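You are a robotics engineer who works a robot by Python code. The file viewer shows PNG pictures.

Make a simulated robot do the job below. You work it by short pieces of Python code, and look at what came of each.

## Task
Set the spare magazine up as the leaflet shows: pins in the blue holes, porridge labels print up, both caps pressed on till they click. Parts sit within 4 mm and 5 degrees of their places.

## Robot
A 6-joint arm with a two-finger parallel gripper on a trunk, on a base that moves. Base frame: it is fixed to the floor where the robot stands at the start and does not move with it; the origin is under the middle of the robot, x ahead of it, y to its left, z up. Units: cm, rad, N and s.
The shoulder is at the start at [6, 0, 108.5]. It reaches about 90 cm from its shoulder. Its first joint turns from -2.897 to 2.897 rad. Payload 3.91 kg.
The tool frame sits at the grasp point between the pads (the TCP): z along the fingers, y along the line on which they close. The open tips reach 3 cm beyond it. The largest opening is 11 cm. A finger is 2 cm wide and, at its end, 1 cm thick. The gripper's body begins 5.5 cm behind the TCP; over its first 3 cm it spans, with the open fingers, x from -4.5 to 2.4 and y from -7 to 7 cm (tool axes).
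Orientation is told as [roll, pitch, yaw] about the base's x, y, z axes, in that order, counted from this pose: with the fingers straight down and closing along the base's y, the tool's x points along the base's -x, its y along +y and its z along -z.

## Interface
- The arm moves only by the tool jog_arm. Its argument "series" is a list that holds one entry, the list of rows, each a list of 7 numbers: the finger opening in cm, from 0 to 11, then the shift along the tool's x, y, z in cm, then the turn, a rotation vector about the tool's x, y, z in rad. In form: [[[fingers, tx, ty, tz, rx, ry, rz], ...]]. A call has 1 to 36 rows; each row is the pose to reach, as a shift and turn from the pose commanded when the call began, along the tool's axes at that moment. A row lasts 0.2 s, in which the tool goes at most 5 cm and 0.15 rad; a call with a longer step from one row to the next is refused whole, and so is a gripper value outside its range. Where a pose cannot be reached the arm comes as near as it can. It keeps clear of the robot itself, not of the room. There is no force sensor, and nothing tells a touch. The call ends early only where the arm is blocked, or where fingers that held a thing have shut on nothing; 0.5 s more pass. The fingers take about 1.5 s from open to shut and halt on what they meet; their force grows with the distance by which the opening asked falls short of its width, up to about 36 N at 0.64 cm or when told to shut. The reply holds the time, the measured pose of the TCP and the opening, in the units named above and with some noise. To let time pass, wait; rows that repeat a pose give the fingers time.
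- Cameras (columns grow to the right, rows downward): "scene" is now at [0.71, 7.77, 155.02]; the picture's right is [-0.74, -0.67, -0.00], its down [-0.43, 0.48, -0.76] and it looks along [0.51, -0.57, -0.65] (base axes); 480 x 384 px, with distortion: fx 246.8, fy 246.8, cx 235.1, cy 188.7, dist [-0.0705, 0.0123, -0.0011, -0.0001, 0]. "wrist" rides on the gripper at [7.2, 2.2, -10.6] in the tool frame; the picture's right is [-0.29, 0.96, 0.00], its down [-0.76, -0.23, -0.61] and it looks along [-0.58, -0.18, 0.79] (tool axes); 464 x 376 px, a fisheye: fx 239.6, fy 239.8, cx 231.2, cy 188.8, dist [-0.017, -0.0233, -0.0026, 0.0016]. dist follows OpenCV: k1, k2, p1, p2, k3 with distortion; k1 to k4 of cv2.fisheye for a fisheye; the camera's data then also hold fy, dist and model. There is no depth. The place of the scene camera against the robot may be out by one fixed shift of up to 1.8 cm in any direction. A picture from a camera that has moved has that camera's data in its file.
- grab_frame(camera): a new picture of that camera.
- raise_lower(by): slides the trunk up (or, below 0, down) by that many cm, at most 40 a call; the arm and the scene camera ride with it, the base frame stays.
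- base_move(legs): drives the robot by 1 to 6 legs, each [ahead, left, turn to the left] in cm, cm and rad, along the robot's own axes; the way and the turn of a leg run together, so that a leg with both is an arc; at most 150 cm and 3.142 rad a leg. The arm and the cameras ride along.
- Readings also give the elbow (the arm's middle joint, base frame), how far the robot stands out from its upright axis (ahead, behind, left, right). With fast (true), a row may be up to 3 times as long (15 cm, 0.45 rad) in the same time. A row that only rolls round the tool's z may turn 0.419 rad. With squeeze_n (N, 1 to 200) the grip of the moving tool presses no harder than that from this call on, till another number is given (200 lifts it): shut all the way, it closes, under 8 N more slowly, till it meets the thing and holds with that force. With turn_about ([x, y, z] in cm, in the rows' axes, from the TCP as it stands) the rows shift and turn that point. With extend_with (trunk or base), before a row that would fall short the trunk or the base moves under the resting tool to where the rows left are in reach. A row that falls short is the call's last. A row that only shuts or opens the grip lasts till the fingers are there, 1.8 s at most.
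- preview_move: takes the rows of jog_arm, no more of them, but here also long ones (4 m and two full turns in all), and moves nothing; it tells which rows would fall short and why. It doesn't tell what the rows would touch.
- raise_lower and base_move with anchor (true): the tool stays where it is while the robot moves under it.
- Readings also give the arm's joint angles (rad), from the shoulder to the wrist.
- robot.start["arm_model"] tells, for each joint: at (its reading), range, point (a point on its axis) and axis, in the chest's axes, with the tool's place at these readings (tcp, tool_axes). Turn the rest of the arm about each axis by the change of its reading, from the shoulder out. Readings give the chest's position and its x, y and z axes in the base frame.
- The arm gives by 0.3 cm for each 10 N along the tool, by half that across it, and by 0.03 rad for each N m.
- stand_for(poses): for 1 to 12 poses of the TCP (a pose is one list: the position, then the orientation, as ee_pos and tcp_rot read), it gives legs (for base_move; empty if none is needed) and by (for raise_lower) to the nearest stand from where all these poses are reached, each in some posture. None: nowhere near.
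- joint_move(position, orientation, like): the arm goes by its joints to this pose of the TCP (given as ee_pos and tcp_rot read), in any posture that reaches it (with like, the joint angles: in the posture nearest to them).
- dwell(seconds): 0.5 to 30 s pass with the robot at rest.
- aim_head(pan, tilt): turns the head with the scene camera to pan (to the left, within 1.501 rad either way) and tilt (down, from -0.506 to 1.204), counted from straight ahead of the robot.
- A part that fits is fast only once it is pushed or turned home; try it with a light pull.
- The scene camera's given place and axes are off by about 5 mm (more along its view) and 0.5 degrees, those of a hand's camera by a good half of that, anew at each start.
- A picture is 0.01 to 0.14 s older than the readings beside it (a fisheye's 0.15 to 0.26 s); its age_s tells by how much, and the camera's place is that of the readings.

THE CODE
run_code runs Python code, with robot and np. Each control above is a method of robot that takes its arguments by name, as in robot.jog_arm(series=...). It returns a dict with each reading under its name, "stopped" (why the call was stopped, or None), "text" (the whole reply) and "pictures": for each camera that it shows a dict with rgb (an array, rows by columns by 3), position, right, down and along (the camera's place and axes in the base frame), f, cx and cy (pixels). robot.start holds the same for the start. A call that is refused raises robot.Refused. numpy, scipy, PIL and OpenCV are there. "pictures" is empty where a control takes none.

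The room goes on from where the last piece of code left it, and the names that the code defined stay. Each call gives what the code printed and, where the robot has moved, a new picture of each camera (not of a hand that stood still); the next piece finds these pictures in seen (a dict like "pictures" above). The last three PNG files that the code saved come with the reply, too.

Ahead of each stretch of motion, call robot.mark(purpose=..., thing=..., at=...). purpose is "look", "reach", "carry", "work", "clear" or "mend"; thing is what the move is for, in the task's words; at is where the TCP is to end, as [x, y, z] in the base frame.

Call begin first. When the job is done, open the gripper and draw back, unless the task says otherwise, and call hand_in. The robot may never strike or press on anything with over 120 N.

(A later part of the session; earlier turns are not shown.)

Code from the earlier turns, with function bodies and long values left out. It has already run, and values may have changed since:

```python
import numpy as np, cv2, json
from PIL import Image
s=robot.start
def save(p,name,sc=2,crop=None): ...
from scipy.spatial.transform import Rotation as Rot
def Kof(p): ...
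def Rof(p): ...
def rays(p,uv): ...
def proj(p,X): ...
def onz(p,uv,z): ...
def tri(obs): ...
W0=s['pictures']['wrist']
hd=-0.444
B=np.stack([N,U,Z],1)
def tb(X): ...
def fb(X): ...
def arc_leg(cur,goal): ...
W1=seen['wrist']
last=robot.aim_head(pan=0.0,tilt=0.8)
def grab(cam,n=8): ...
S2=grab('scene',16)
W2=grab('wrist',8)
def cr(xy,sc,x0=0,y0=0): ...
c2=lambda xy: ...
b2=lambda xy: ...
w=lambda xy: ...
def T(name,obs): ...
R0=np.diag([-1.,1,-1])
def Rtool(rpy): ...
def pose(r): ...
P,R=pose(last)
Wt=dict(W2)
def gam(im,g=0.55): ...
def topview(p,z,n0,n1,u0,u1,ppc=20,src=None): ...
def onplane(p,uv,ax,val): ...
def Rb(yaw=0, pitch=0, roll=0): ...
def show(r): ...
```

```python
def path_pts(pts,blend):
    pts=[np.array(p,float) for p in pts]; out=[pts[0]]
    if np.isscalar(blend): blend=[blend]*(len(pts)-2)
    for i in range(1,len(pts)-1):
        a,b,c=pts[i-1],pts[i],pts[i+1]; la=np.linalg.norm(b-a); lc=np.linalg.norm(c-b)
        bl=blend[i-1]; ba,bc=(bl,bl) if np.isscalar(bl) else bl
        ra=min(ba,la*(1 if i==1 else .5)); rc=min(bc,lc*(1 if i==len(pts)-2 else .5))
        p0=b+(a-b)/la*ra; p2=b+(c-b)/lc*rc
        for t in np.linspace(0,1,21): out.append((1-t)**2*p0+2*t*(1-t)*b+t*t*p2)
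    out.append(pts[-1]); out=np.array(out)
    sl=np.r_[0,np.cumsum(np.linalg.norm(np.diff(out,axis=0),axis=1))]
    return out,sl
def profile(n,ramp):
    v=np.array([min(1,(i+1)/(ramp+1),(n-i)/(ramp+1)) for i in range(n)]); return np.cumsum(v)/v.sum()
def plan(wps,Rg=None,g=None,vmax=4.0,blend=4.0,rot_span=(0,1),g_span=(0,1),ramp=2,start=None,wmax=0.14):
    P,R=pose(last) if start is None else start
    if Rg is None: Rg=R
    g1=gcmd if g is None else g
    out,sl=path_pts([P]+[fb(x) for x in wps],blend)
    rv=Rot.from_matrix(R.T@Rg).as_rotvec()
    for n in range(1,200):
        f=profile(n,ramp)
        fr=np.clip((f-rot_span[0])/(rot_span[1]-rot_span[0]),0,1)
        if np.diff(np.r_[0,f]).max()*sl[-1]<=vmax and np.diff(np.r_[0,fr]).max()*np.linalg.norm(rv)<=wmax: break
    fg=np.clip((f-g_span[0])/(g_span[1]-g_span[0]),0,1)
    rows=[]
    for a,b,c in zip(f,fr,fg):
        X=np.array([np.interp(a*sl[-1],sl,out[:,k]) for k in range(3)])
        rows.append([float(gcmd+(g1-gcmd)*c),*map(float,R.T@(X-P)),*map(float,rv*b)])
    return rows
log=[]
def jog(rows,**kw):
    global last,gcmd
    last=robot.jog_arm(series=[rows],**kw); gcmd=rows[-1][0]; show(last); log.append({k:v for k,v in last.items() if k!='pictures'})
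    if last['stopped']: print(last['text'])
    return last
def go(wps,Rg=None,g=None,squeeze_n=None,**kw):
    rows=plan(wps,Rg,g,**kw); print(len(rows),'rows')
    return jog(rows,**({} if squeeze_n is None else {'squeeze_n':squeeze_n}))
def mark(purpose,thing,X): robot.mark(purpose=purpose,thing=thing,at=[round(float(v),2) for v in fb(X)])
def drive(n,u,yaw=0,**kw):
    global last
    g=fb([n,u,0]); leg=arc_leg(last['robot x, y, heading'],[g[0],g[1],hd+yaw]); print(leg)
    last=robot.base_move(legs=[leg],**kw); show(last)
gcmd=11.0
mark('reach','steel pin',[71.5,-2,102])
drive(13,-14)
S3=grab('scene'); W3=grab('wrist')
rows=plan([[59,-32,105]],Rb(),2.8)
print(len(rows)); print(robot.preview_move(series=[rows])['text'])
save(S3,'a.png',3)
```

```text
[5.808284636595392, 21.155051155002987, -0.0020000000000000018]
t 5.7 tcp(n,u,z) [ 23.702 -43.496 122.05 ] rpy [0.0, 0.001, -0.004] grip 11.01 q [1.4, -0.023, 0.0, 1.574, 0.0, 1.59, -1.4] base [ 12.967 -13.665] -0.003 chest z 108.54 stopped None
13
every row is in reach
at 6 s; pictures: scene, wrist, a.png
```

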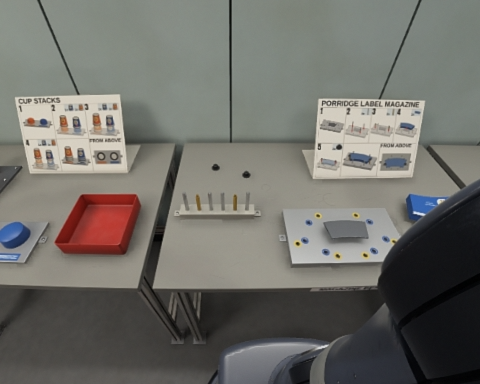

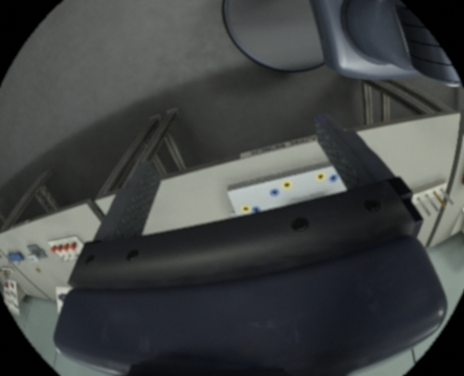

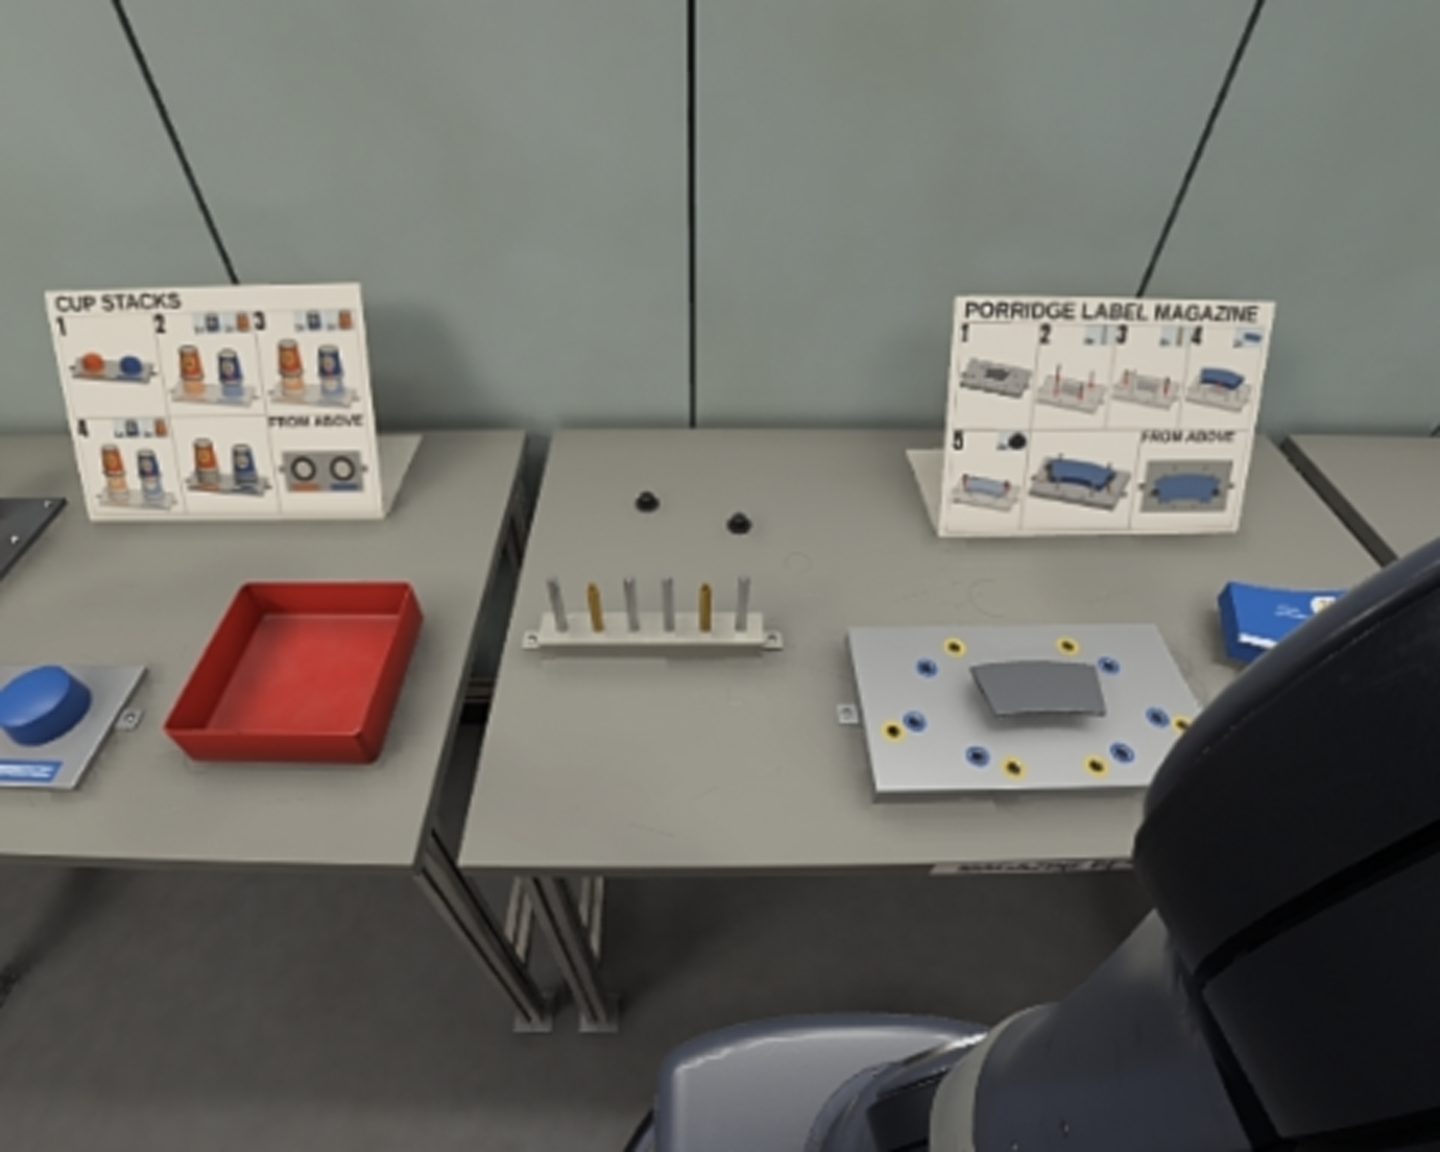

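```python
jog(rows)
W4=grab('wrist'); S4=grab('scene',4); W4['pose']=pose(last)
save(W4,'a.png',3)
```

```text
t 9.3 tcp(n,u,z) [ 59.15  -31.673 104.74 ] rpy [-0.005, -0.001, 0.007] grip 2.77 q [0.414, 0.489, 0.0, 1.504, -0.003, 1.143, -0.419] base [ 12.976 -13.661] -0.003 chest z 108.46 stopped None
at 9 s; pictures: scene, wrist, a.png
```

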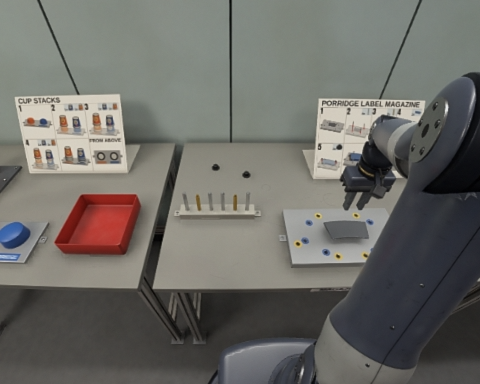

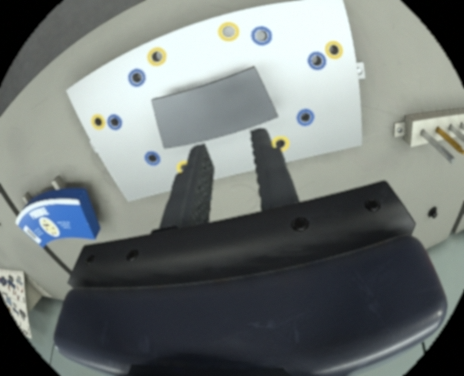

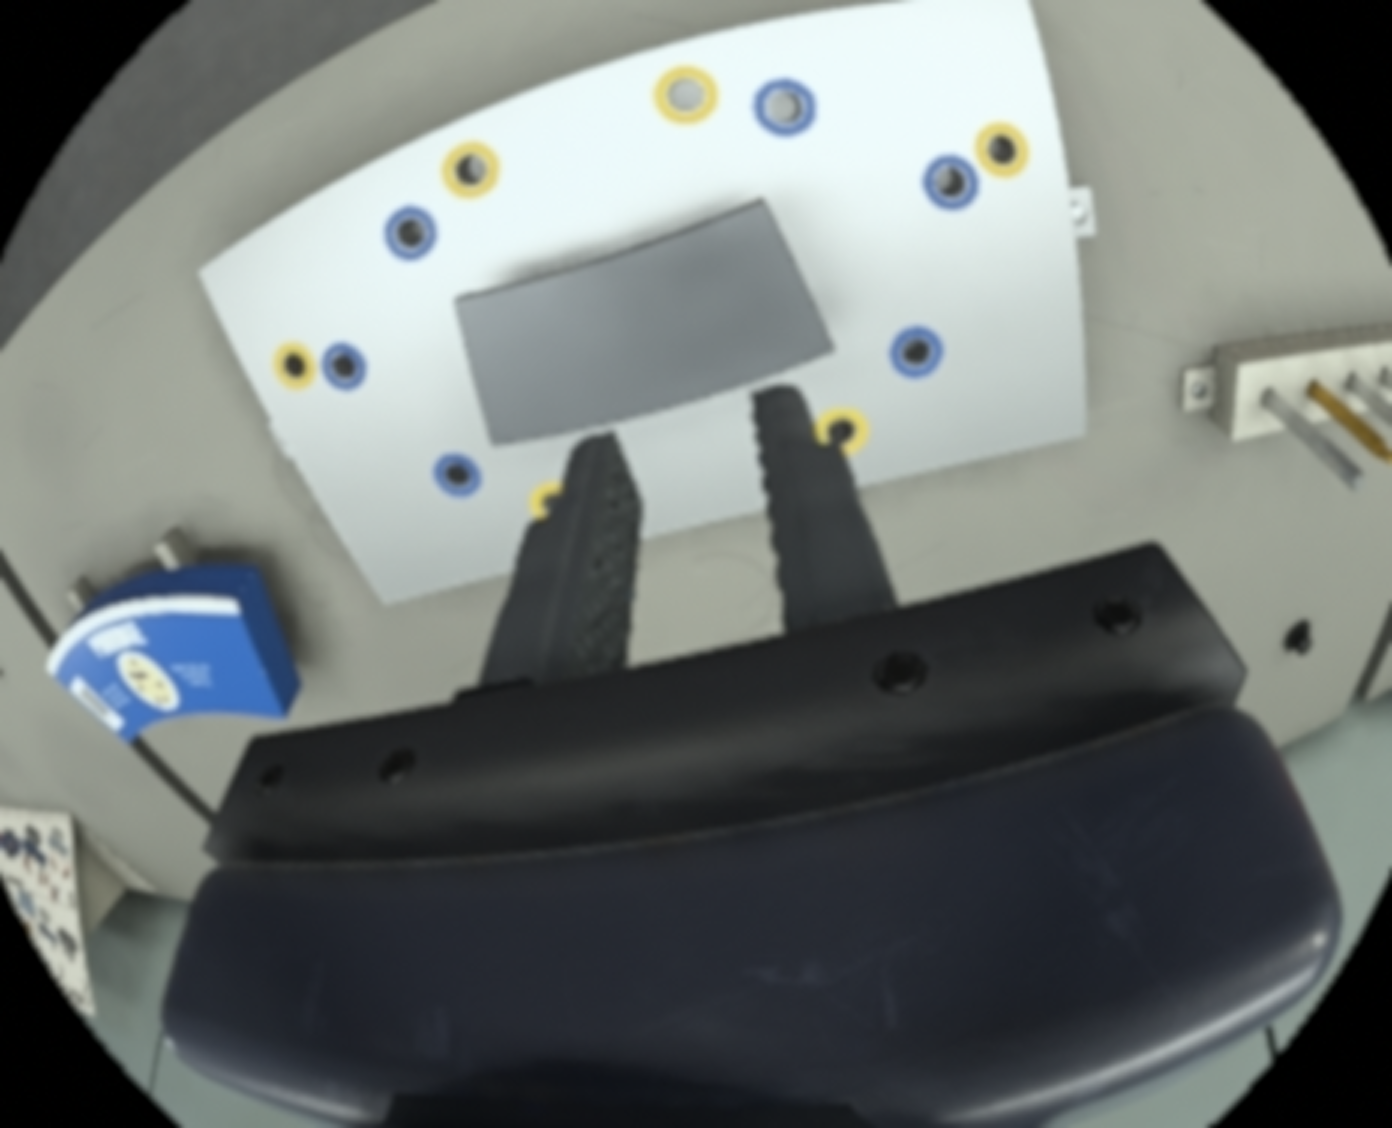

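```python
am=s['arm_model']
def FK(r,q=None):
    q=np.array(r['joint angles'] if q is None else q); Rr=np.eye(3); t=np.zeros(3)
    for i in range(7):
        ax=np.array(am['axis'][i]); 
        if np.linalg.norm(ax)<.5: continue
        ax=ax/np.linalg.norm(ax); Ri=Rot.from_rotvec(ax*(q[i]-am['at'][i])).as_matrix(); pt=np.array(am['point'][i])
        t=t+Rr@(pt-Ri@pt); Rr=Rr@Ri
    Pc=Rr@np.array(am['tcp'])+t; Rc=Rr@np.array(am['tool_axes']).T
    C=np.array(r['chest axes']).T
    return np.array(r['chest position'])+C@Pc, C@Rc
for r,Wp in ((s,W0),(last,W4)):
    P,R=pose(r); Pf,Rf=FK(r)
    print('read',tb(P),'fk',tb(Pf),Rot.from_matrix(Rf@R.T).as_rotvec())
    print(' cam in tool',R.T@(Wp['position']-P),Rf.T@(Wp['position']-Pf)); print((R.T@Rof(Wp)).T.round(4).tolist()); print((Rf.T@Rof(Wp)).T.round(4).tolist())
print(tb(W3['position']),tb(W2['position']),tb(W1['position']),tb(S2['position']),tb(S3['position']),tb(S4['position']))
print(last['pictures'].keys(), tb(W4['position']), tb(seen['wrist']['position']))
T('bFL',[(S2,c2((289,398))),(W0,w((576,596))),(W4,w((785,107))),(S3,w((978,756)))])
T('bL',[(W0,w((640,640))),(W1,w((1240,552))),(W4,w((951,182)))])
T('bL',[(S2,c2((180,332))),(S3,w((914,721)))])
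T('yL',[(W0,w((669,635))),(W1,w((1257,539))),(W4,w((1002,149)))])
T('pin6top',[(W4,w((1355,478))),(W1,w((1347,645)))])
T('pin6top',[(S2,b2((626,288))),(S3,w((744,580)))])
T('pin6bot',[(S2,b2((650,411))),(S3,w((741,627))),(W4,w((1268,399)))])
T('tab',[(W4,w((1199,389))),(W1,w((1295,598)))])
Image.fromarray(topview(W4,88,48,74,-54,-12,32)).save('a.png')
```

```text
read [ 22.517 -21.846 121.96 ] fk [ 22.556 -21.726 121.955] [ 0.001  0.001 -0.001]
 cam in tool [  7.087   2.347 -10.587] [  7.191   2.263 -10.579]
[[-0.292, 0.9564, -0.0005], [-0.7603, -0.2325, -0.6066], [-0.5803, -0.1767, 0.795]]
[[-0.291, 0.9567, 0.0004], [-0.7597, -0.2309, -0.608], [-0.5816, -0.1772, 0.7939]]
read [ 59.15  -31.673 104.74 ] fk [ 59.171 -31.831 104.982] [-0.001 -0.002 -0.002]
 cam in tool [  7.209   2.169 -10.858] [  7.212   2.312 -10.632]
[[-0.2911, 0.9567, -0.0011], [-0.7599, -0.2318, -0.6074], [-0.5813, -0.1759, 0.7944]]
[[-0.2887, 0.9574, -0.0004], [-0.7618, -0.2299, -0.6058], [-0.5801, -0.1745, 0.7956]]
[ 16.607 -41.268 132.65 ] [ 11.081 -62.522 132.7  ] [ 11.073 -62.504 132.71 ] [ 10.677 -20.048 154.14 ] [ 16.414   1.252 154.14 ] [ 16.571   1.316 154.13 ]
dict_keys([]) [ 51.915 -29.5   115.58 ] [ 51.915 -29.5   115.58 ]
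bFL [ 53.323 -26.213  88.573] [array([2.13, 1.62]), array([2.06, 2.54]), array([3.89, 2.78]), array([0.95, 1.45])]
bL [ 56.852 -21.068  88.625] [array([0.27, 0.92]), array([-0.32, -0.34]), array([-0.43, -0.82])]
bL [ 57.115 -19.881  89.996] [array([0.02, 0.03]), array([-0.02, -0.03])]
yL [ 55.849 -18.743  88.63 ] [array([0.23, 0.75]), array([-0.04, -0.41]), array([-0.86, -0.25])]
pin6top [69.866 -3.482 95.981] [array([-1.22, -0.01]), array([0.51, 0.05])]
pin6top [69.34  -2.785 97.87 ] [array([ 0.05, -0.13]), array([-0.05,  0.14])]
pin6bot [70.602 -2.663 88.305] [array([1.23, 1.18]), array([-0.55,  0.83]), array([2.48, 3.87])]
tab [68.977 -7.671 87.179] [array([ 1.31, -0.83]), array([-0.58,  0.35])]
at 9 s; pictures: a.png
```

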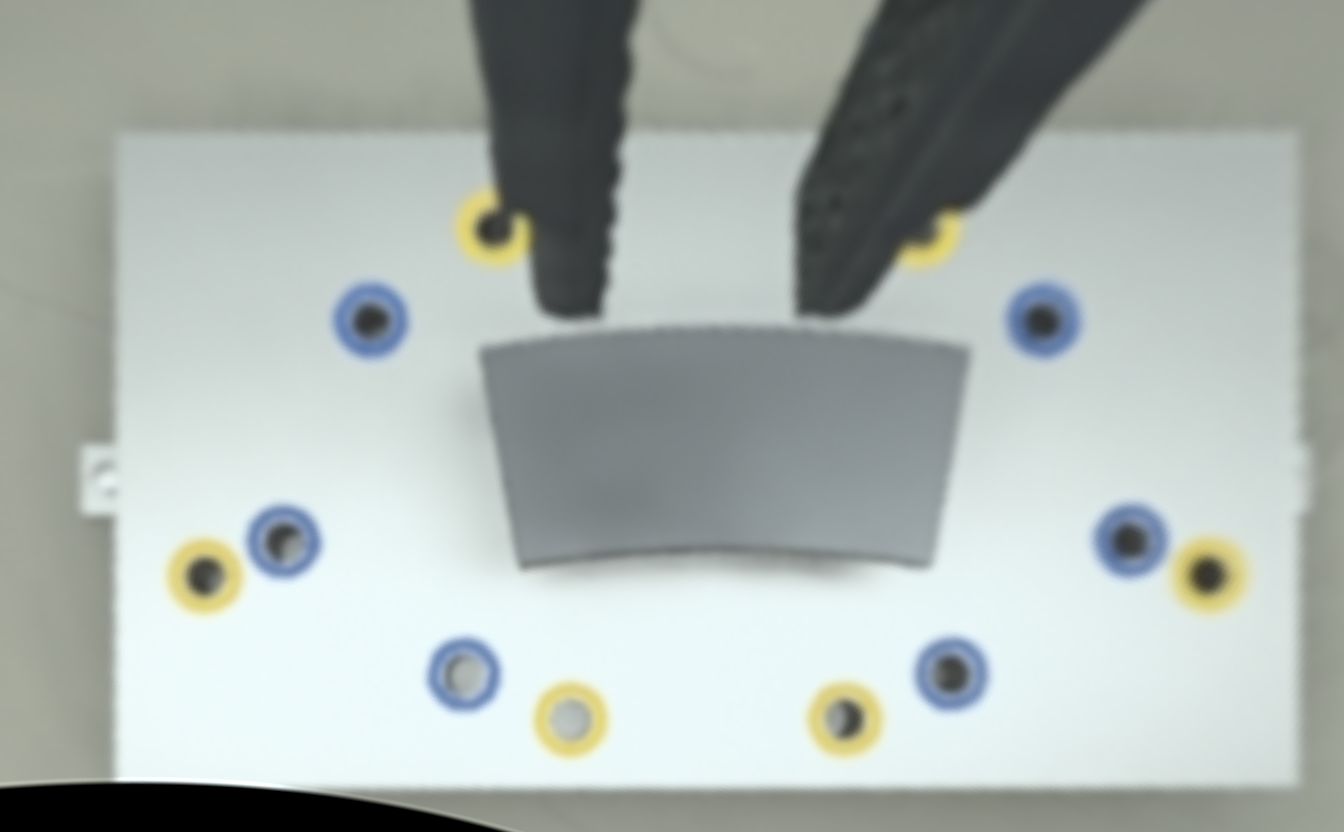

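```python
a_=np.array([-0.5810,-0.1762,0.7946]); a_/=np.linalg.norm(a_); r_=np.cross(a_,[0,0,1.]); r_/=np.linalg.norm(r_)
Rtc=np.stack([r_,np.cross(a_,r_),a_],1); ptc=np.array([7.2,2.19,-10.6]); print(Rtc.T)
def orth(M): u,_,vt=np.linalg.svd(M); return u@vt
def tool_from_cam(p):
    R=orth(Rof(p))@Rtc.T; return p['position']-R@ptc,R
def rpy_b(R): return Rot.from_matrix(B.T@R@R0).as_euler('xyz')
def est_pose(r,p):
    ps=[pose(r),FK(r),tool_from_cam(p)]
    return np.mean([x[0] for x in ps],0),orth(np.mean([x[1] for x in ps],0))
def report():
    p=robot.grab_frame(camera='wrist')['pictures']['wrist']
    for nm,(P,R) in (('cmd',cmd),('read',pose(last)),('fk',FK(last)),('cam',tool_from_cam(p))): print(nm.ljust(5),tb(P),(rpy_b(R)*1000).round(1))
cmd=est_pose(last,W4); report()
W4['cmd']=cmd; W4['r']=log[-1]
def jog(rows,**kw):
    global last,gcmd,cmd
    last=robot.jog_arm(series=[rows],**kw); gcmd=rows[-1][0]; show(last); log.append({k:v for k,v in last.items() if k!='pictures'})
    cmd=(cmd[0]+cmd[1]@np.array(rows[-1][1:4]),cmd[1]@Rot.from_rotvec(rows[-1][4:7]).as_matrix())
    if last['stopped']: print(last['text'])
    return last
def go(wps,Rg=None,g=None,squeeze_n=None,check=True,**kw):
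    rows=plan(wps,Rg,g,start=cmd,**kw); print(len(rows),'rows')
    if check:
        t=robot.preview_move(series=[rows])['text']
        if 'every row is in reach' not in t: raise Exception(t)
    jog(rows,**({} if squeeze_n is None else {'squeeze_n':squeeze_n}))
views=[W4]
def shot(n=8):
    p=grab('wrist',n); p['cmd']=cmd; p['r']=log[-1]; p['pose']=pose(last); views.append(p); report(); return p
mark('reach','steel pin',[69.8,-3.4,95.3])
go([[69.8,-3.4,102]],Rb())
W5=shot(); save(W5,'a.png',3)
```

```text
[[-0.29   0.957  0.   ]
 [-0.76  -0.231 -0.607]
 [-0.581 -0.176  0.795]]
cmd   [ 59.156 -31.731 104.907] [-4.6 -1.9  5.9]
read  [ 59.15  -31.673 104.74 ] [-5. -1.  7.]
fk    [ 59.171 -31.831 104.982] [-4.9 -3.1  4.5]
cam   [ 59.146 -31.688 105.001] [-4.  -1.6  6.2]
10 rows
t 11.9 tcp(n,u,z) [ 69.876  -3.471 102.15 ] rpy [0.0, 0.001, -0.003] grip 2.77 q [-0.204, 0.723, 0.0, 1.222, 0.002, 1.196, 0.204] base [ 12.976 -13.661] -0.003 chest z 108.5 stopped None
cmd   [ 69.8  -3.4 102. ] [-0.  0.  0.]
read  [ 69.876  -3.471 102.15 ] [ 0.  1. -3.]
fk    [ 70.05   -3.395 102.157] [ 1.2  0.9 -2.4]
cam   [ 69.926  -3.486 102.195] [ 0.5 -0.8 -4.5]
at 12 s; pictures: scene, wrist, a.png
```

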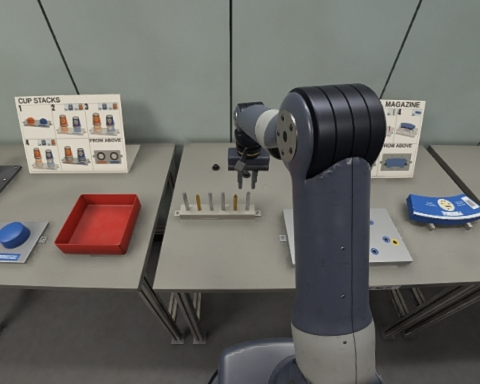

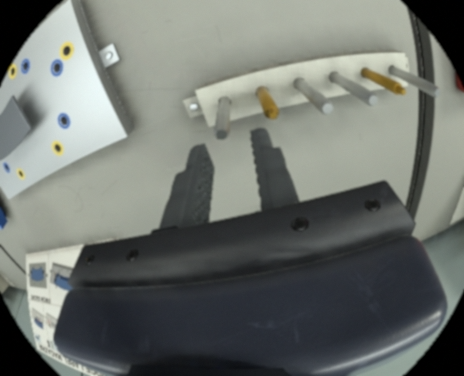

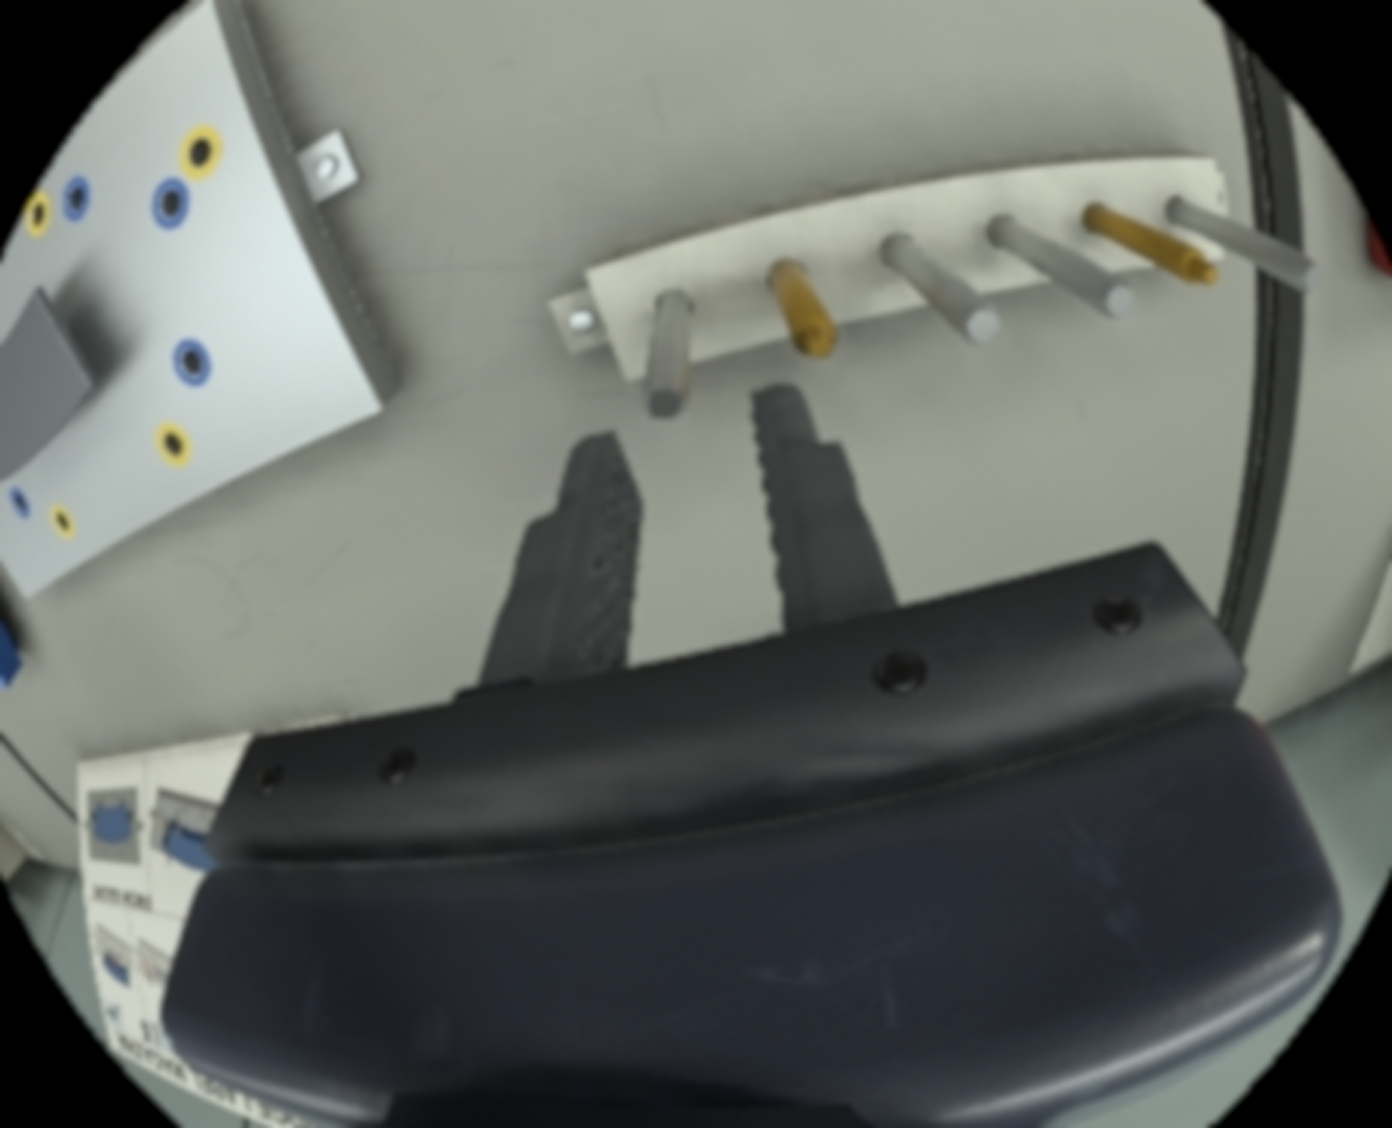

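```python
def stretch(im,lo=None,hi=None):
    lo=np.percentile(im,0.5) if lo is None else lo; hi=np.percentile(im,99.8) if hi is None else hi
    return np.clip((im-lo)/(hi-lo)*255,0,255).astype(np.uint8)
def zoom(p,name,box,sc,lo=None,hi=None,pts=None,lines=None):
    x0,y0,x1,y1=box; im=cv2.resize(p['f32'][y0:y1,x0:x1],None,fx=sc,fy=sc,interpolation=cv2.INTER_CUBIC)
    im=np.ascontiguousarray(stretch(im,lo,hi))
    f=lambda q:((np.array(q)-[x0,y0]+.5)*sc-.5)
    if pts is not None:
        for q in pts: cv2.drawMarker(im,tuple(int(round(v)) for v in f(q)),(255,0,0),cv2.MARKER_CROSS,12,1)
    if lines is not None:
        for L in lines: cv2.polylines(im,[np.round(f(L)*16).astype(np.int32)],False,(255,0,0),1,cv2.LINE_AA,4)
    if name: Image.fromarray(im).save(name)
    return im
zoom(W5,'a.png',(175,65,305,155),10); zoom(W5,'b.png',(285,40,445,125),9); zoom(W4,'c.png',(385,100,464,175),12)
```

```text
at 12 s; pictures: a.png, b.png, c.png
```

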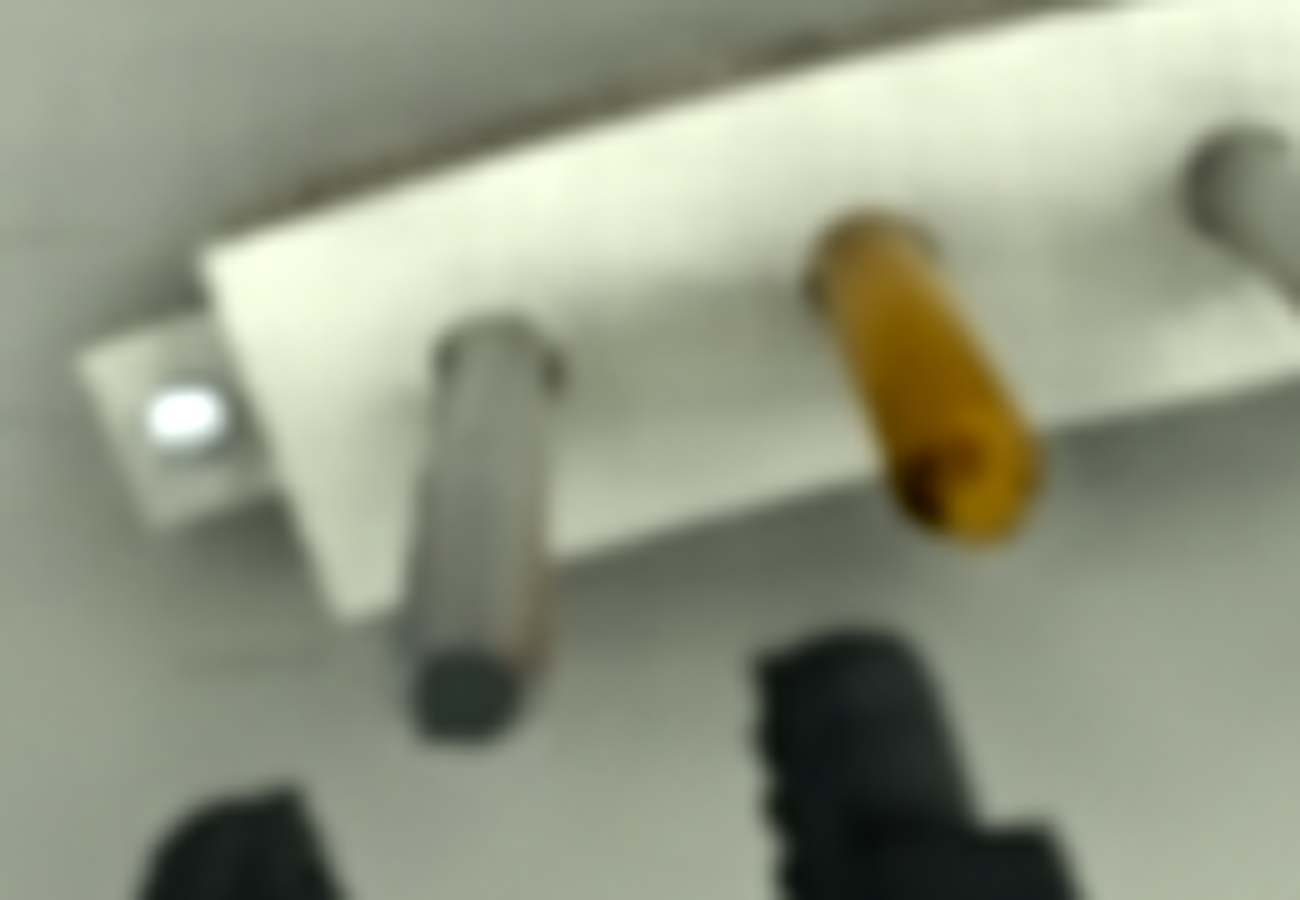

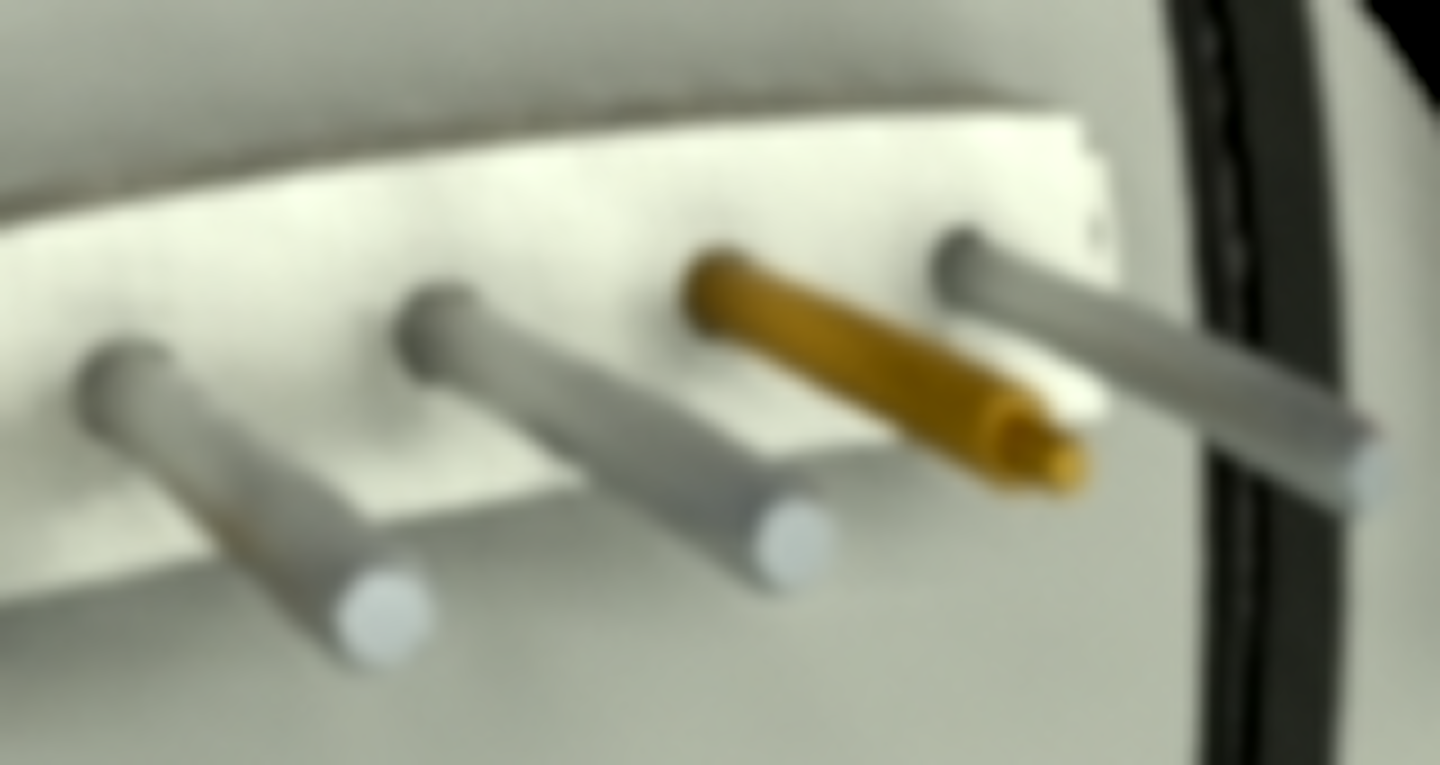

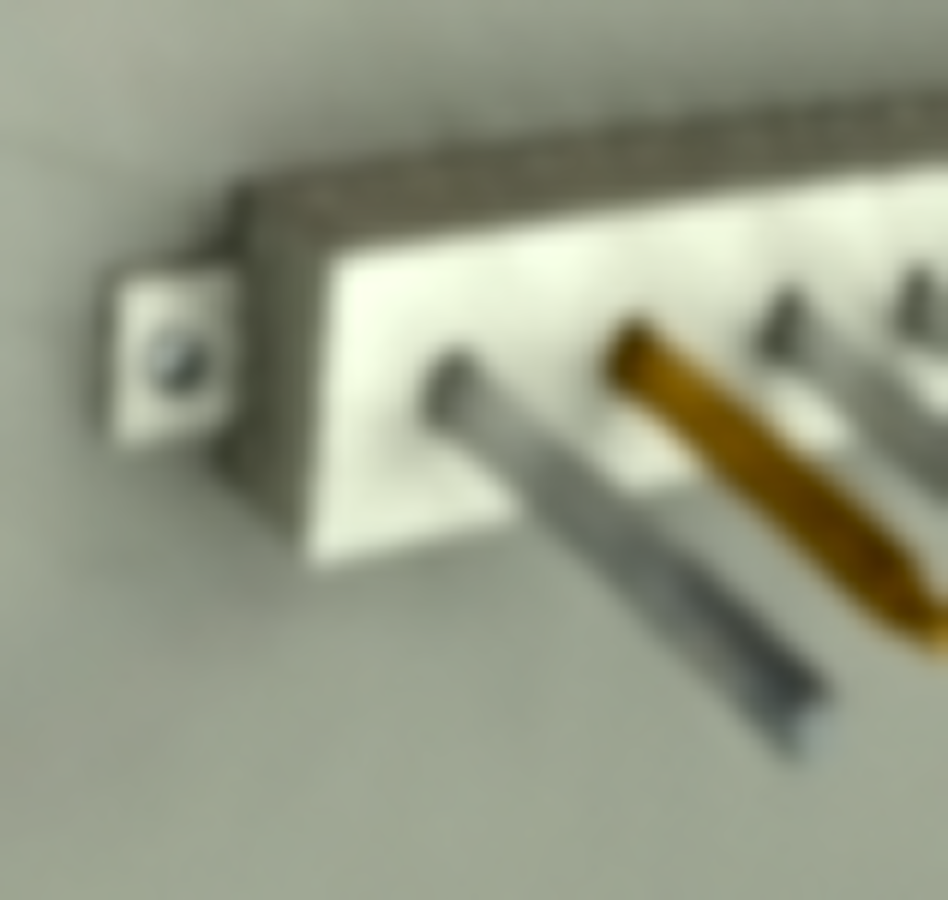

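```python
from scipy.optimize import least_squares
from scipy.ndimage import map_coordinates, gaussian_filter1d
def samp(img,uv): return map_coordinates(img,[uv[...,1],uv[...,0]],order=3,mode='nearest')
def ring_fit(cam,img,c,kind,R0_=1.17,it=3):
    # outer edge of a coloured ring; returns centre (bench), radius, n inliers, rms
    ch=(img[...,0]*.45+img[...,1]*.55) if kind=='b' else img[...,2]
    c=np.array(c,float); an=np.linspace(0,2*np.pi,60,endpoint=False); rr=np.arange(0.86,1.56,0.01)
    for k in range(it):
        X=c+np.stack([np.cos(an)[:,None]*rr,np.sin(an)[:,None]*rr,0*an[:,None]*rr],-1)
        uv=proj(cam,fb(X.reshape(-1,3))).reshape(len(an),len(rr),2)
        if uv.min()<1 or uv[...,0].max()>462 or uv[...,1].max()>374: return None
        v=samp(ch,uv); dv=np.gradient(v,axis=1); j=dv.argmax(1)
        col=samp(img[...,2]-img[...,0],uv[:,8]); 
        ok=(j>2)&(j<len(rr)-3)&((col>25) if kind=='b' else (col<-30))&(v[:,-1]>0.88*np.percentile(v[:,-1],70))&(v[:,-1]-v[:,8]>25)
        if ok.sum()<22: return None
        pts=X[np.arange(len(an)),j][ok][:,:2]
        f=least_squares(lambda x:np.r_[np.linalg.norm(pts-x[:2],axis=1)-x[2],(x[2]-R0_)*.5],[c[0],c[1],R0_],loss='soft_l1',f_scale=.02)
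        c[:2]=f.x[:2]
    return c,f.x[2],int(ok.sum()),float(np.sqrt(np.mean(f.fun**2)))
tv=lambda x,y: tb(onz(W4,proj(W4,fb([74-y/32,-12-x/32,88])),88.6))[0]
LM={'bBL':tv(371,320),'bBR':tv(1044,320),'bL':tv(284,541),'bR':tv(1131,540),'bFL':tv(464,674),'bFR':tv(952,674),
    'yBL':tv(493,228),'yBR':tv(922,228),'yL':tv(205,576),'yR':tv(1209,575),'yFL':tv(571,719),'yFR':tv(846,719)}
rings=list(LM)
def detect_rings(p,cam=None,verbose=True):
    p.setdefault('obs',{}); cam=p if cam is None else cam
    for k in rings:
        r=ring_fit(cam,p['f32'],LM[k],k[0])
        if r is None or r[3]>0.04: p['obs'].pop(k,None); continue
        uv=proj(cam,fb(r[0]))[0]; p['obs'][k]=(uv,(0.12 if k[0]=='b' else 0.2)*(1 if r[2]>52 else 2.5))
        if verbose: print(k,r[0],round(r[1],3),r[2],round(r[3],3),uv)
detect_rings(W4); detect_rings(W5)
a5=lambda q:cr(q,10,175,65); b5=lambda q:cr(q,9,285,40); c4=lambda q:cr(q,12,385,100)
W5['obs'].update({'rFR':(a5((200,257)),.4),'rBR':(a5((338,625)),.4),'h6':(a5((498,372)),.5),'t6':(a5((466,697)),.3),'h5':(a5((870,272)),.5),'t5':(a5((982,502)),.6),
 'h4':(b5((127,389)),.5),'t4':(b5((383,615)),.3),'h3':(b5((440,332)),.5),'t3':(b5((793,541)),.3),'h2':(b5((722,291)),.5),'t2':(b5((1066,464)),.4),'h1':(b5((964,268)),.5),'t1':(b5((1364,475)),.5),
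 'rFL':(b5((1083,116)),.5),'rBL':(b5((1109,417)),.6),'cBL':(w((383,408)),.5),'scr':(a5((186,415)),.6)})
W4['obs'].update({'rFR':(c4((332,260)),.4),'rBR':(c4((306,567)),.4),'h6':(c4((451,391)),.5),'t6':(c4((815,727)),.6),'h5':(c4((631,356)),.5),'h4':(c4((786,326)),.6),'h3':(c4((920,302)),.6),'cBL':(w((1087,436)),.5),'scr':(c4((180,360)),.6)})
for k in set(W4['obs'])&set(W5['obs']):
    X=T(k,[(W4,W4['obs'][k][0]),(W5,W5['obs'][k][0])])
```

```text
bBL [ 63.734 -23.709  88.6  ] 1.118 60 0.011 [305.048 117.053]
bBR [ 63.741 -44.266  88.6  ] 1.106 60 0.012 [151.914 158.088]
bL [ 56.974 -21.035  88.6  ] 1.109 60 0.012 [316.629  60.431]
bR [ 57.004 -46.945  88.6  ] 1.106 60 0.013 [114.038 121.86 ]
bFL [ 52.906 -26.554  88.6  ] 1.109 60 0.012 [261.206  35.31 ]
bFR [ 52.923 -41.456  88.6  ] 1.11 60 0.01 [136.236  77.325]
yBL [ 66.587 -27.491  88.6  ] 1.147 35 0.027 [279.937 143.679]
yBR [ 66.6   -40.494  88.6  ] 1.16 23 0.029 [184.82  168.005]
yL [ 55.914 -18.635  88.6  ] 1.132 57 0.01 [333.637  49.483]
yR [ 55.955 -49.337  88.6  ] 1.127 57 0.014 [ 97.557 121.59 ]
yFL [ 51.534 -29.815  88.6  ] 1.123 60 0.01 [228.188  31.197]
yFR [ 51.546 -38.2    88.6  ] 1.123 60 0.01 [156.341  56.287]
bBL [ 63.643 -23.923  88.6  ] 1.104 60 0.014 [ 63.321 120.522]
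bL [ 56.906 -21.245  88.6  ] 1.111 60 0.013 [56.246 67.419]
bFL [ 52.847 -26.741  88.6  ] 1.101 60 0.023 [24.7   65.823]
yBL [ 66.45  -27.688  88.6  ] 1.126 48 0.032 [ 56.982 147.799]
yL [ 55.862 -18.865  88.6  ] 1.132 58 0.023 [66.068 50.451]
h4 [69.243  3.873 88.993] [array([-0.01,  0.12]), array([-0.  , -0.16])]
bL [ 56.945 -21.095  88.784] [array([-0.01,  0.05]), array([-0.02, -0.03])]
rFR [67.167 -6.504 88.788] [array([-0.01,  0.13]), array([-0.01, -0.16])]
h3 [69.179  7.76  89.153] [array([-0.04,  0.26]), array([ 0.03, -0.41])]
cBL [ 69.326 -15.935  88.817] [array([ 0.03, -0.39]), array([-0.01,  0.48])]
h5 [69.304 -0.079 88.922] [array([-0.01,  0.16]), array([-0.  , -0.22])]
rBR [71.544 -6.542 88.825] [array([ 0.01, -0.  ]), array([-0.01,  0.04])]
h6 [69.319 -4.016 88.861] [array([0.  , 0.05]), array([-0.01, -0.04])]
scr [69.244 -7.721 86.95 ] [array([ 0.02, -0.1 ]), array([-0.02,  0.18])]
yBL [ 66.447 -27.499  88.797] [array([ 0.01, -0.23]), array([-0.01,  0.22])]
bFL [ 52.906 -26.575  88.76 ] [array([-0.02,  0.05]), array([-0.02, -0.03])]
yL [ 55.901 -18.72   88.797] [array([-0.02,  0.14]), array([-0.03, -0.12])]
bBL [ 63.642 -23.749  88.794] [array([ 0.01, -0.06]), array([-0.01,  0.07])]
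t6 [69.34  -4.051 96.954] [array([-0.02,  0.24]), array([ 0.01, -0.4 ])]
at 12 s; pictures: none, as the robot has not moved
```

```python
zoom(W5,'a.png',(155,120,305,235),9)
zoom(W0,'b.png',(90,150,170,245),10,20,190); zoom(W3,'c.png',(305,100,400,195),10,20,170)
```

```text
Traceback (most recent call last):
  File "code16", line 3, in <module>
    zoom(W0,'b.png',(90,150,170,245),10,20,190); zoom(W3,'c.png',(305,100,400,195),10,20,170)
    ~~~~^^^^^^^^^^^^^^^^^^^^^^^^^^^^^^^^^^^^^^^
  File "code14", line 6, in zoom
    x0,y0,x1,y1=box; im=cv2.resize(p['f32'][y0:y1,x0:x1],None,fx=sc,fy=sc,interpolation=cv2.INTER_CUBIC)
                                   ~^^^^^^^
KeyError: 'f32'
at 12 s; pictures: a.png
```

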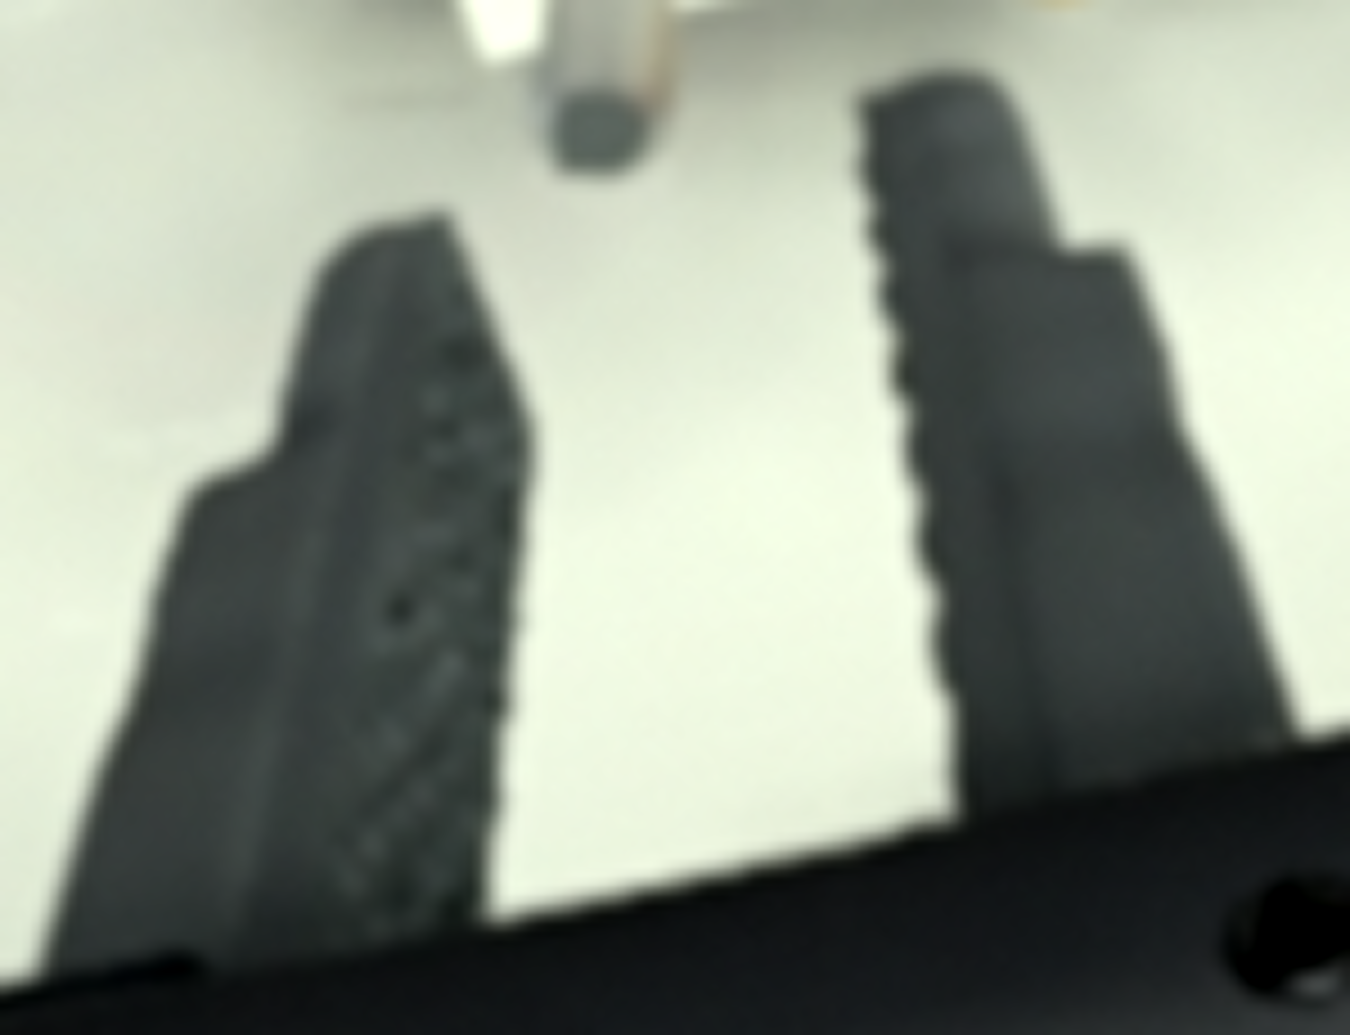

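```python
f5=lambda q:cr(q,9,155,120); fl=lambda q:cr(q,8,80,140); fr_=lambda q:cr(q,8,300,100)
FOBS=[('tip',-1,2.77,f5((447,210)),.4),('tip',1,2.77,f5((857,96)),.4),('far',-1,2.77,f5((536,425)),1.0),('step',-1,2.77,f5((190,487)),.5),('step',1,2.77,f5((1130,241)),.5),
      ('tip',-1,11.01,fl((550,163)),.5),('tip',1,11.01,fr_((113,124)),.5),('far',-1,11.01,fl((647,325)),1.5),('step',-1,11.01,fl((295,415)),.7),('step',1,11.01,fr_((437,241)),.7)]
INTR={k:W4[k] for k in ('f','fy','cx','cy','dist','model')}
def mkcam(P,R): return dict(INTR,position=P,right=R[:,0],down=R[:,1],along=R[:,2])
def he_of(x): return ptc+x[:3],Rot.from_rotvec(x[3:6]).as_matrix()@Rtc
def cam_of(P,R,he=None):
    p,Rc=he_of(HE if he is None else he); return mkcam(P+R@p,R@Rc)
HE=np.zeros(6)
for k,(uv,sg) in W5['obs'].items():
    if k not in LM: LM[k]=tb(onz(W5,uv,96.9 if k[0]=='t' else 88.8))[0]
def BA(vs,verbose=True):
    global HE,FF
    names=sorted({k for v in vs for k in v['obs']}); ix={k:i for i,k in enumerate(names)}
    for v in vs:
        if 'prior' not in v: v['prior']=est_pose(v['r'],v); v['d']=np.zeros(6)
    def unpack(x):
        return x[:6],dict(tip=x[6:9],far=np.array([-x[6],x[7],x[8]]),step=x[9:12]),x[12:12+3*len(names)].reshape(-1,3),x[12+3*len(names):].reshape(-1,6)
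    def res(x,parts=False):
        he,F,L,D=unpack(x); out=[he[:3]/.2,he[3:]/.004,(F['tip']-[1,0,3])/[.08,.1,.08],(F['step']-[1,1.5,0.1])/[.1,.3,.5]]
        c0=cam_of(np.zeros(3),np.eye(3),he)
        fr=proj(c0,[[F[k][0],sd*(g/2+F[k][1]),F[k][2]] for k,sd,g,uv,sg in FOBS])-np.array([o[3] for o in FOBS])
        out.append((fr/np.array([o[4] for o in FOBS])[:,None]).ravel()); vr=[]
        for v,d in zip(vs,D):
            P=v['prior'][0]+d[:3]; R=Rot.from_rotvec(d[3:]).as_matrix()@v['prior'][1]; c=cam_of(P,R,he)
            ks=list(v['obs']); e=proj(c,fb(L[[ix[k] for k in ks]]))-np.array([v['obs'][k][0] for k in ks]); vr.append(dict(zip(ks,e)))
            out+= [(e/np.array([v['obs'][k][1] for k in ks])[:,None]).ravel(),d[:3]/.07,d[3:]/.001]
        zs=np.array([L[ix[k],2] for k in names if k in rings or k[0]=='c']); out.append((zs-zs.mean())/.005)
        zs=np.array([L[ix[k],2] for k in names if k[0] in 'hr']); out.append((zs-zs.mean())/.02)
        for grp in (['t1','t3','t4','t6'],['t2','t5']):
            zs=np.array([L[ix[k],2] for k in grp]); out.append((zs-zs.mean())/.01)
        for i in range(1,7): out.append((L[ix['t%d'%i],:2]-L[ix['h%d'%i],:2])/.05)
        if parts: return fr,vr
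        return np.concatenate(out)
    x0=np.r_[HE,[1,0,3,1,1.5,.1],np.array([LM[k] for k in names]).ravel(),np.concatenate([v['d'] for v in vs])]
    f=least_squares(res,x0,loss='soft_l1',f_scale=2,x_scale='jac'); he,F,L,D=unpack(f.x); HE=he.copy(); FF=F
    for k in names: LM[k]=L[ix[k]].copy()
    for v,d in zip(vs,D):
        v['d']=d.copy(); v['est']=(v['prior'][0]+d[:3],Rot.from_rotvec(d[3:]).as_matrix()@v['prior'][1]); v['cam']=cam_of(*v['est'])
    sd=np.sqrt(np.diag(np.linalg.pinv(f.jac.T@f.jac)))
    fr,vr=res(f.x,True)
    print('HE',he[:3],he[3:]*1000,'sd',sd[:3],sd[3:6]*1000,'cost',round(f.cost,1),len(f.fun)-len(x0))
    if verbose:
        print(F,'finger res',fr.round(1).tolist())
        for v,e in zip(vs,vr): print(tb(v['est'][0]),rpy_b(v['est'][1])*1000,'d',v['d'][:3],v['d'][3:]*1000,'rms',np.sqrt(np.mean(np.square(list(e.values())))).round(2))
        for k in names: print(k,LM[k],end='; ')
BA([W4,W5])
```

```text
HE [-0.301 -0.091  0.054] [ 0.969 -2.016 -0.382] sd [0.057 0.035 0.102] [1.993 2.198 1.976] cost 7.5 59
{'tip': array([0.948, 0.094, 2.994]), 'far': array([-0.948,  0.094,  2.994]), 'step': array([0.997, 1.471, 0.01 ])} finger res [[0.1, -0.2], [0.0, -0.0], [-0.0, 0.1], [-0.5, 0.2], [-0.2, 0.1], [0.2, 0.2], [0.2, -0.0], [-0.1, 1.4], [0.5, -0.4], [-0.0, -0.0]]
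[ 59.164 -31.735 104.893] [-4.76  -1.799  5.766] d [ 0.005 -0.007 -0.015] [-0.065  0.157 -0.138] rms 0.15
[ 69.943  -3.446 102.182] [ 0.524  0.195 -3.233] d [-0.005  0.007  0.015] [-0.102 -0.12   0.083] rms 0.13
bBL [ 64.027 -23.924  88.645]; bBR [ 64.048 -44.35   88.645]; bFL [ 53.275 -26.747  88.645]; bFR [ 53.291 -41.544  88.645]; bL [ 57.31  -21.269  88.644]; bR [ 57.348 -47.006  88.645]; cBL [ 69.721 -16.082  88.645]; h1 [69.675 15.865 88.602]; h2 [69.678 11.901 88.6  ]; h3 [69.707  7.888 88.601]; h4 [69.71   3.878 88.601]; h5 [69.729 -0.136 88.603]; h6 [69.746 -4.128 88.601]; rBL [71.93  18.522 88.601]; rBR [71.967 -6.652 88.601]; rFL [67.525 18.508 88.601]; rFR [67.56  -6.623 88.599]; scr [69.651 -7.839 86.721]; t1 [69.7   15.846 96.796]; t2 [69.692 11.903 95.869]; t3 [69.717  7.898 96.797]; t4 [69.721  3.883 96.797]; t5 [69.71  -0.133 95.869]; t6 [69.755 -4.144 96.796]; yBL [ 66.849 -27.677  88.645]; yBR [ 66.89  -40.599  88.645]; yFL [ 51.913 -29.983  88.645]; yFR [ 51.924 -38.307  88.645]; yL [ 56.262 -18.894  88.645]; yR [ 56.305 -49.385  88.645];
at 12 s; pictures: none, as the robot has not moved
```

```python
def sync(v):
    global cmd
    cmd=(v['est'][0].copy(),cmd[1])
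sync(W5)
tg=np.array([69.74,-4.135,95.5])
mark('reach','steel pin',tg)
go([tg+[0,0,4.5],tg],Rb(),g=2.2,vmax=2.5,blend=1.5)
W6=shot(); save(W6,'a.png',3)
```

```text
4 rows
t 13.2 tcp(n,u,z) [69.764 -4.189 95.49 ] rpy [0.0, 0.003, -0.005] grip 2.15 q [-0.192, 0.812, 0.0, 1.293, 0.002, 1.037, 0.194] base [ 12.976 -13.661] -0.003 chest z 108.5 stopped None
cmd   [69.74  -4.135 95.5  ] [-0.  0.  0.]
read  [69.764 -4.189 95.49 ] [ 0.  3. -5.]
fk    [69.874 -4.072 95.479] [ 0.9  1.9 -4.8]
cam   [69.822 -4.054 95.335] [-0.4  0.8 -4.1]
at 13 s; pictures: scene, wrist, a.png
```

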